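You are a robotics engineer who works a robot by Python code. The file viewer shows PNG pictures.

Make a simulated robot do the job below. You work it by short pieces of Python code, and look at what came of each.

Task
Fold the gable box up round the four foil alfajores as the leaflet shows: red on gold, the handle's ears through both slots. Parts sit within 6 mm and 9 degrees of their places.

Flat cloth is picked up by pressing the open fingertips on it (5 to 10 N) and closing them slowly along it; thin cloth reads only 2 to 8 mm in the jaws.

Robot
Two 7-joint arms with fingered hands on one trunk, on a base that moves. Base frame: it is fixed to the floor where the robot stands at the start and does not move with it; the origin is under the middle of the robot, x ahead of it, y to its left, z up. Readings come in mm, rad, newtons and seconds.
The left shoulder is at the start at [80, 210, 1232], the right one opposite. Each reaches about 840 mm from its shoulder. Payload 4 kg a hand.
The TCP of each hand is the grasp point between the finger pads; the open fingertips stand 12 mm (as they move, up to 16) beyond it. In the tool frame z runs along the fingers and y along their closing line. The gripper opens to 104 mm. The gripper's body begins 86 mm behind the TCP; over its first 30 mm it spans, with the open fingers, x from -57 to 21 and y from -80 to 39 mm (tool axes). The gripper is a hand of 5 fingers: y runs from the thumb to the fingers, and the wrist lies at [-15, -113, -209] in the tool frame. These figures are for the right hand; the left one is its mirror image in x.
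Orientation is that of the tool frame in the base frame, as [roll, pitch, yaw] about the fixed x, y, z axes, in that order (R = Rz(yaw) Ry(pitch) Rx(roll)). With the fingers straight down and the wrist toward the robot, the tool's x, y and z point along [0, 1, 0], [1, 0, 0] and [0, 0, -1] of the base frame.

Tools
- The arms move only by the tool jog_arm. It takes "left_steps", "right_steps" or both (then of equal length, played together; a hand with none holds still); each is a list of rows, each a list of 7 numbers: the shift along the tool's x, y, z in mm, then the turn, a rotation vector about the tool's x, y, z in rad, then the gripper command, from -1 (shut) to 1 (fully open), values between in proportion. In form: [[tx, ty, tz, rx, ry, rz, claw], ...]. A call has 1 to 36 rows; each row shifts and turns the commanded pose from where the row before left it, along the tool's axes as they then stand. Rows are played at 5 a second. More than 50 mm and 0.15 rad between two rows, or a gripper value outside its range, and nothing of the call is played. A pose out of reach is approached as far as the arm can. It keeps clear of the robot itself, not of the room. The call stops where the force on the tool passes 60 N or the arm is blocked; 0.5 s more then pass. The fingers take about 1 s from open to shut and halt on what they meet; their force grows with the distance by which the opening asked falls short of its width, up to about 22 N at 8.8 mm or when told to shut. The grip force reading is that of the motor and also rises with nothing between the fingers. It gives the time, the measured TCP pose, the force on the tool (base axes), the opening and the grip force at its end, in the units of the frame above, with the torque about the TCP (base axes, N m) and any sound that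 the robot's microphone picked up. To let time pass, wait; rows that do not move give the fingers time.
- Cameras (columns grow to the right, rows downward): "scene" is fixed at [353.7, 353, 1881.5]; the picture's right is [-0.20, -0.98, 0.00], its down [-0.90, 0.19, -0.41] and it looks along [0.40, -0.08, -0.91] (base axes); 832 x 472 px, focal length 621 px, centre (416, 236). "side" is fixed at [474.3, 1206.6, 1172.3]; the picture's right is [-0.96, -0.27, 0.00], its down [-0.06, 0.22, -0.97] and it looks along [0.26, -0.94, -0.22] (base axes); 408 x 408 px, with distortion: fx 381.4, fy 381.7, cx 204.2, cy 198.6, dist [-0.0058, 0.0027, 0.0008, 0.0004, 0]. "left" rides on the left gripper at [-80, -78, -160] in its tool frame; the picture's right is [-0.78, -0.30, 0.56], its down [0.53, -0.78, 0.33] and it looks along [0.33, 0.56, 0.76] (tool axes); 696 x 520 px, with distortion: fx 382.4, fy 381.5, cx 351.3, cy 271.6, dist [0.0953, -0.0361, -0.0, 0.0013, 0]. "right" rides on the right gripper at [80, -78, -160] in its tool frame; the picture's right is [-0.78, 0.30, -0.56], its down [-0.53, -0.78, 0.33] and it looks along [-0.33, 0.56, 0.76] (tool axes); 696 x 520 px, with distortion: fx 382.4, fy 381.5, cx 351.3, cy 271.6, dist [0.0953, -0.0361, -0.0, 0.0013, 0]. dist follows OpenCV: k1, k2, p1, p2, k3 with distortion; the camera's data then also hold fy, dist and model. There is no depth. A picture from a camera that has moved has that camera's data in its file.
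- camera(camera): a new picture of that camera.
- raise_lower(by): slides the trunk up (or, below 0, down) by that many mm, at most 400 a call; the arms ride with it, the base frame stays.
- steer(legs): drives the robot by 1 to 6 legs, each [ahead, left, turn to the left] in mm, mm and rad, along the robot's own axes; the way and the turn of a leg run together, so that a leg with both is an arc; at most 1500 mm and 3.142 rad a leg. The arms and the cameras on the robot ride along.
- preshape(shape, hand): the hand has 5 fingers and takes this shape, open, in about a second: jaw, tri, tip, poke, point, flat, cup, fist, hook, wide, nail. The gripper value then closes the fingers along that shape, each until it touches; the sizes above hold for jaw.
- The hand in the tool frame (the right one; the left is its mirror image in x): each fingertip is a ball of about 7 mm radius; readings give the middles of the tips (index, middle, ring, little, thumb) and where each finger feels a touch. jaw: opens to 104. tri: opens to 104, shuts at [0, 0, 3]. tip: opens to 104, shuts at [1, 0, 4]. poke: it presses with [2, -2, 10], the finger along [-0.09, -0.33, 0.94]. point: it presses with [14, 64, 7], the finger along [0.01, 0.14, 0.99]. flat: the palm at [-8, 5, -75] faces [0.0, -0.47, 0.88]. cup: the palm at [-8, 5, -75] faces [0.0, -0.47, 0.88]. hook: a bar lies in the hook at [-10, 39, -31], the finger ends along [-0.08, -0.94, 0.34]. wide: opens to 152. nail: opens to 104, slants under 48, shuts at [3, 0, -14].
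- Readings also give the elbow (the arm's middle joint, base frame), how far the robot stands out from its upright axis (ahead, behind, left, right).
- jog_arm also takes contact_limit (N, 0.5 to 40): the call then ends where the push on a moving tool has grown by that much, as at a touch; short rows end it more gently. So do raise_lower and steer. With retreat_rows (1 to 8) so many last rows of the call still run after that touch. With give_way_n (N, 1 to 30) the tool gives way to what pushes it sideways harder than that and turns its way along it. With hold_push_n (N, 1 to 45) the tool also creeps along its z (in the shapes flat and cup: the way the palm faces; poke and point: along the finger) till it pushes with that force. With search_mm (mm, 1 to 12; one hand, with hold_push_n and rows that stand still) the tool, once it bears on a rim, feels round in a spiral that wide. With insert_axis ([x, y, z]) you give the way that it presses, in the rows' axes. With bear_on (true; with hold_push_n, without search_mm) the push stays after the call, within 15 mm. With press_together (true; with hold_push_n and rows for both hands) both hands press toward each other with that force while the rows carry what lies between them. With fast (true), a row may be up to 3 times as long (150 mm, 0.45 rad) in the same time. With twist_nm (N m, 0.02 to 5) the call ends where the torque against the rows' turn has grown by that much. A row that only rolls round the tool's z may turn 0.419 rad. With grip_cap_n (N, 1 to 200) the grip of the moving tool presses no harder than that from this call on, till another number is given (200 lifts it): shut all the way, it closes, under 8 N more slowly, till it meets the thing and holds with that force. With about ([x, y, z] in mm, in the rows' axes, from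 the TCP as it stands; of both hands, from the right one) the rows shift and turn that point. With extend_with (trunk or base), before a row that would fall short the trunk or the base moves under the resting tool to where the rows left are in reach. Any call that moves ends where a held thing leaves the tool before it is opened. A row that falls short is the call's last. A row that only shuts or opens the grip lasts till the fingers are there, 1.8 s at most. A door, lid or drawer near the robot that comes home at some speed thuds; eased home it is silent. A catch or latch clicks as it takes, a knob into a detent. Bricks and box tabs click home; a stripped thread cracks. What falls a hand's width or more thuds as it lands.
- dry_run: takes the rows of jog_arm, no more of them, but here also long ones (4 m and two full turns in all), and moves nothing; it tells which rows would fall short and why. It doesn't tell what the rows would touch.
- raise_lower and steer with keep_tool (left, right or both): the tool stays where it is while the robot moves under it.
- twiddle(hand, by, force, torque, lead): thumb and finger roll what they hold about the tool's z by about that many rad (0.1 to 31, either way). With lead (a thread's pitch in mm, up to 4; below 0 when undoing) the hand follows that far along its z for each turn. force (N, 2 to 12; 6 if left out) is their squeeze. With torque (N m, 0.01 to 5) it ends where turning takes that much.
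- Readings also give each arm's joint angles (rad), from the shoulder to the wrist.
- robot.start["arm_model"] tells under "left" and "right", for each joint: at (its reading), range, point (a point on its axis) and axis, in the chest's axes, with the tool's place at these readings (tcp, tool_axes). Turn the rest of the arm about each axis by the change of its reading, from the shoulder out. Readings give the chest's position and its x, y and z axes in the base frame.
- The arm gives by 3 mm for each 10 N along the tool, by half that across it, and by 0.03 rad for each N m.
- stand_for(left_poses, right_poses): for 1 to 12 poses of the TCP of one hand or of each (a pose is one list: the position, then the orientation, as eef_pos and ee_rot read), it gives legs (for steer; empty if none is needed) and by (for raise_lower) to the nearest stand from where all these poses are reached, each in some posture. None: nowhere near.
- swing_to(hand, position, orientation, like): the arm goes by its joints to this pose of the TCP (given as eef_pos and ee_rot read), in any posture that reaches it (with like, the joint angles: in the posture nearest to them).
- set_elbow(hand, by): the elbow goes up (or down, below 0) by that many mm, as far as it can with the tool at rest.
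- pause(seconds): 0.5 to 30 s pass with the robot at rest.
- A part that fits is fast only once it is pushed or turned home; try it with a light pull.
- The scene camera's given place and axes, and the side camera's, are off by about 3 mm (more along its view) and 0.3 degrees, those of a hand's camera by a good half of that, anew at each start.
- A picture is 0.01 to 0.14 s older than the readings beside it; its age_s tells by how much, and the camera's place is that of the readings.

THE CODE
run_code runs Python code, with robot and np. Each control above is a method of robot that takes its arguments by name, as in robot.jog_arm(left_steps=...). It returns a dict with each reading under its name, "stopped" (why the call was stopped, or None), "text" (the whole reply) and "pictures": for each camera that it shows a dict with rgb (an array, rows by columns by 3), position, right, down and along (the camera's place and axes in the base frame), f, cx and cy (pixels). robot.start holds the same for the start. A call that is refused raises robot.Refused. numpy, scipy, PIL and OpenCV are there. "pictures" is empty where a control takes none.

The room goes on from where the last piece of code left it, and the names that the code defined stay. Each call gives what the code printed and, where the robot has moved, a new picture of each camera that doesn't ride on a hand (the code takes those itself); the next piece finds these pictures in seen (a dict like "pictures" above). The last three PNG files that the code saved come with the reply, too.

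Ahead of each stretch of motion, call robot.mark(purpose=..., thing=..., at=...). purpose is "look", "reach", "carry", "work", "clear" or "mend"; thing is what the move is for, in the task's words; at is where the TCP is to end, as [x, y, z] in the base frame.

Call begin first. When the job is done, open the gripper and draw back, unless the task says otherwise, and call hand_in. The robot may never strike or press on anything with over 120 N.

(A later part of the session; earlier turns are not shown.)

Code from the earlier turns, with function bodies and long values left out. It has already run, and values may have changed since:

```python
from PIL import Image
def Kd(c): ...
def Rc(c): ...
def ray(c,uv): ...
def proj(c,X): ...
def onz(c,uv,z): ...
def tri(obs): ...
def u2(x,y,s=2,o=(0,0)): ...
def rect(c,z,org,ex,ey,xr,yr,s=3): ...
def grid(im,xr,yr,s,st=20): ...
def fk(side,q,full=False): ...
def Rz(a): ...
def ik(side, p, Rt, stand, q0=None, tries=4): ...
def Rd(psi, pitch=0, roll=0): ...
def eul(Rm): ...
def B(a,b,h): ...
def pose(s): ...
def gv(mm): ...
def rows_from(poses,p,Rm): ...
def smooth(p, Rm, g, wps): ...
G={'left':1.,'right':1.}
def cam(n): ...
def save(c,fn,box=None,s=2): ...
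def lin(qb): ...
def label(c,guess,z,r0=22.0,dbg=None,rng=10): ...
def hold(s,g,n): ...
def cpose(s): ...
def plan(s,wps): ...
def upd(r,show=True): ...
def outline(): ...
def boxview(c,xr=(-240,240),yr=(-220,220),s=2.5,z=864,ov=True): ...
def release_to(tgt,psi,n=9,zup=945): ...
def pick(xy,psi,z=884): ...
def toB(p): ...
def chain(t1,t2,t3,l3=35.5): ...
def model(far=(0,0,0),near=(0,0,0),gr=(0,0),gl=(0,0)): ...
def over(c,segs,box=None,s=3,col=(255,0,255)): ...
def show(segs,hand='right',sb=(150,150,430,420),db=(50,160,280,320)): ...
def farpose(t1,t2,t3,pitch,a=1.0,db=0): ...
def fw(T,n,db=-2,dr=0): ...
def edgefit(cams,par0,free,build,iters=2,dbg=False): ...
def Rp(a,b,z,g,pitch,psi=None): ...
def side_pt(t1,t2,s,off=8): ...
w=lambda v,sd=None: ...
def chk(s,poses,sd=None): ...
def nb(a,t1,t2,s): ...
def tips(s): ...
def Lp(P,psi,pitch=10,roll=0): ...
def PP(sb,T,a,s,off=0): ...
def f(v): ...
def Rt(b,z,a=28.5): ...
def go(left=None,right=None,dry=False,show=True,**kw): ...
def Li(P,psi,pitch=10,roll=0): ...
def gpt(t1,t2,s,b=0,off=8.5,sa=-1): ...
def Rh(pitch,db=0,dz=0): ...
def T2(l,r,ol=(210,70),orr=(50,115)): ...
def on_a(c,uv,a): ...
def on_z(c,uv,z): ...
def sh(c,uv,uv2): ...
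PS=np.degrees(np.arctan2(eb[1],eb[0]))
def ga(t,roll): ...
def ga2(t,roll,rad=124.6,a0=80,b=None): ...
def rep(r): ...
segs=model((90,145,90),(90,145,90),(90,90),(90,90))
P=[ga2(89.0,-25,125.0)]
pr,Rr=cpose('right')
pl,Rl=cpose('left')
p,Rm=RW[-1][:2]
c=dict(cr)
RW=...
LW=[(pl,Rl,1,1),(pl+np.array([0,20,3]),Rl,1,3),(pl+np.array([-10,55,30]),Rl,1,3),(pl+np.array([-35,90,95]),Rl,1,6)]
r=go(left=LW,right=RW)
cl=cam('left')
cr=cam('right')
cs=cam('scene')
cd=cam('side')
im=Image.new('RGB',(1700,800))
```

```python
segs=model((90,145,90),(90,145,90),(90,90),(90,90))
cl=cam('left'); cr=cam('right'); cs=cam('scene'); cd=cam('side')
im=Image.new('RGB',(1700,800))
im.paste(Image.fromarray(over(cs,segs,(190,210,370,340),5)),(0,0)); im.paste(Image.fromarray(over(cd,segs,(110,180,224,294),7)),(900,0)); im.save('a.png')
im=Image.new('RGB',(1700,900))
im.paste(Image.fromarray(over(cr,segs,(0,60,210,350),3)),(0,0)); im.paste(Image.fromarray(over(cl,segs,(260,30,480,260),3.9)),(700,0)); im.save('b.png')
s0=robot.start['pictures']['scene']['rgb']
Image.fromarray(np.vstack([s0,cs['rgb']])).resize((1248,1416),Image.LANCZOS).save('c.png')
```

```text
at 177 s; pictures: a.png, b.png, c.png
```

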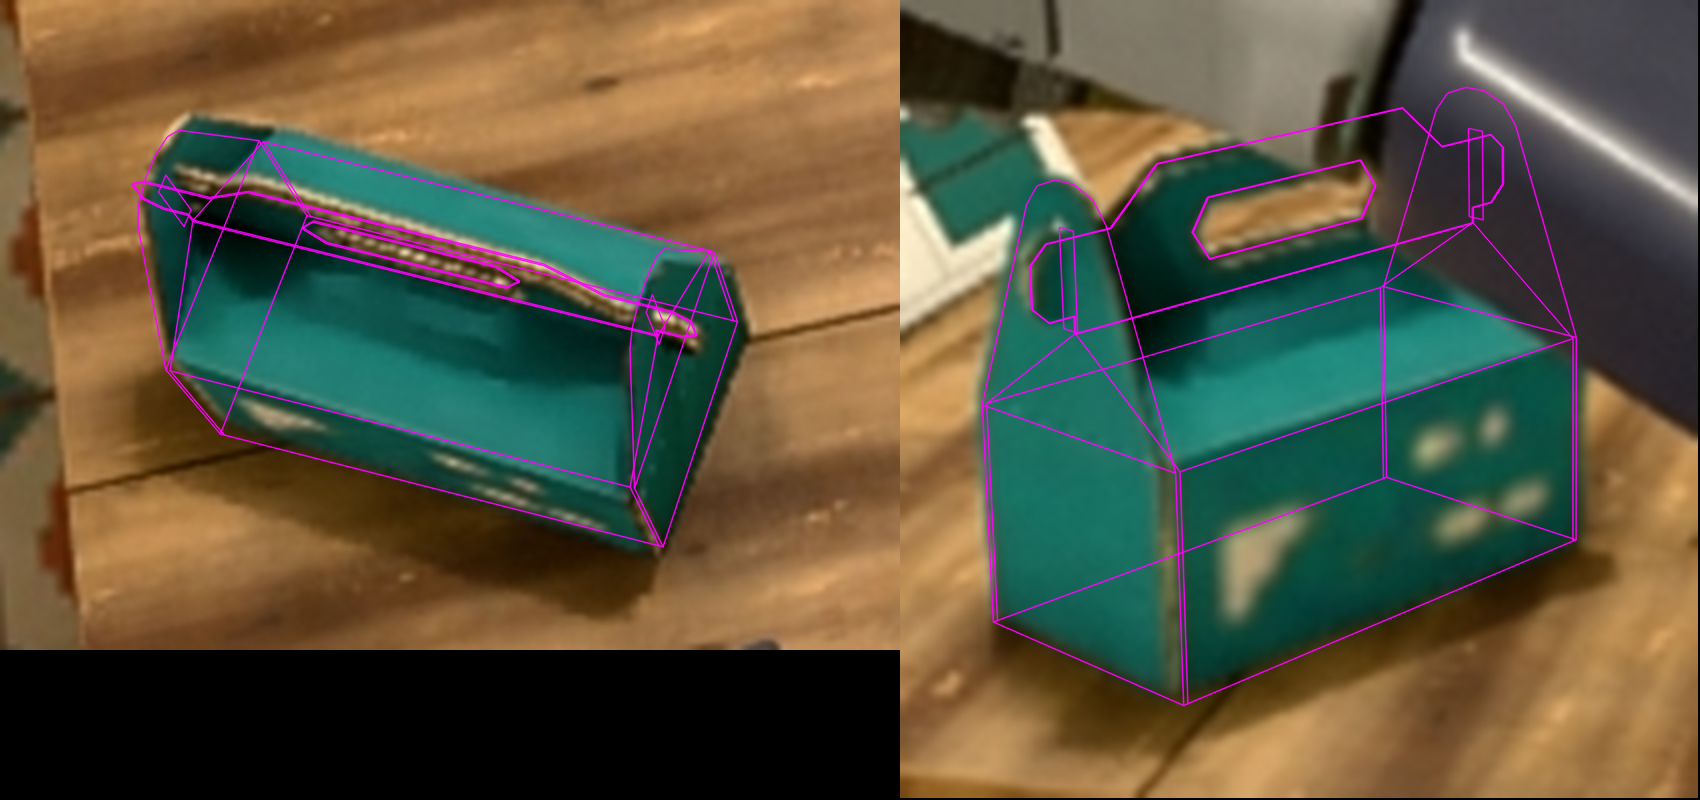

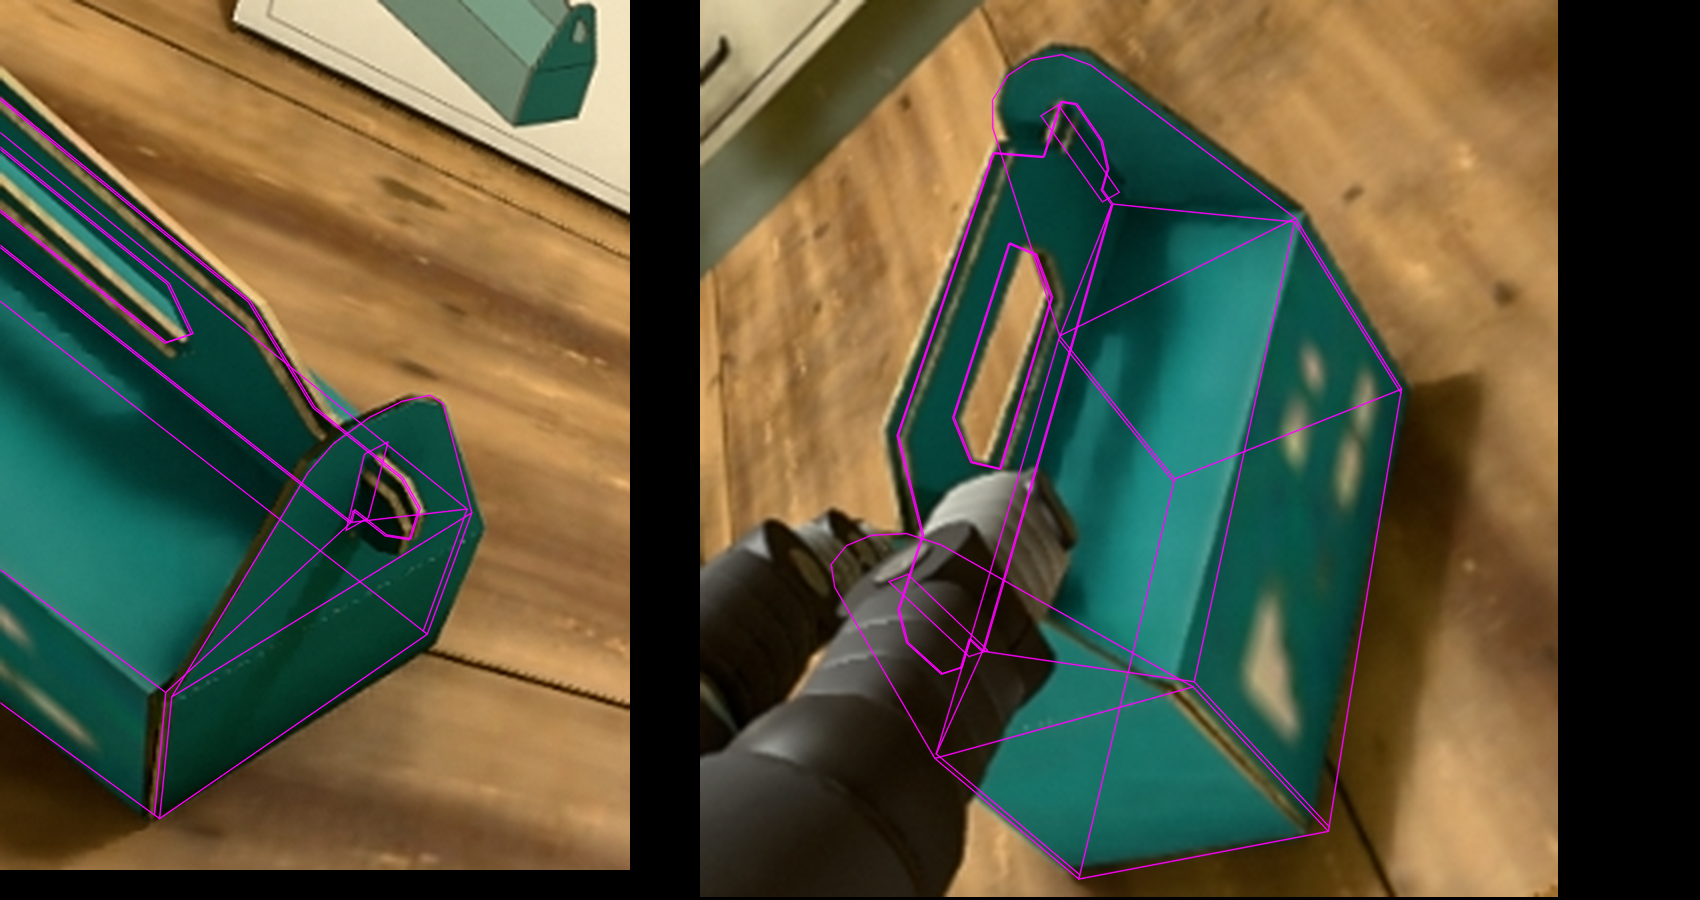

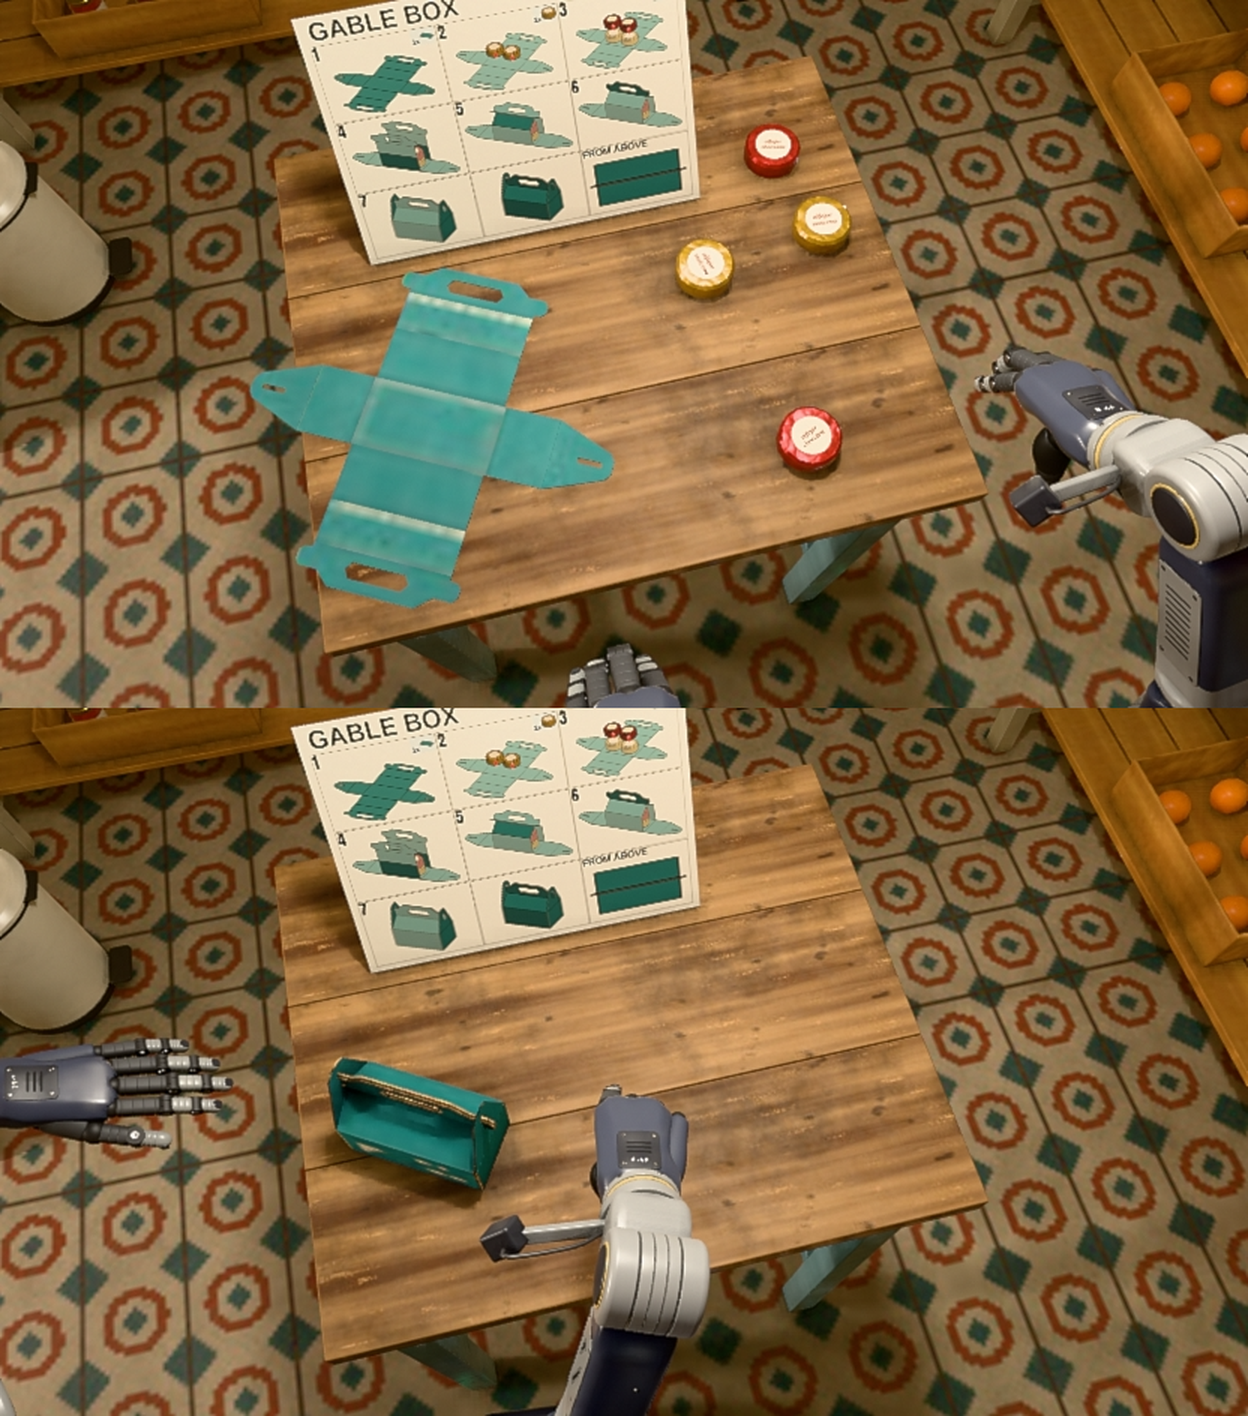

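Request:
hand_in()

```text
Handed in.
```

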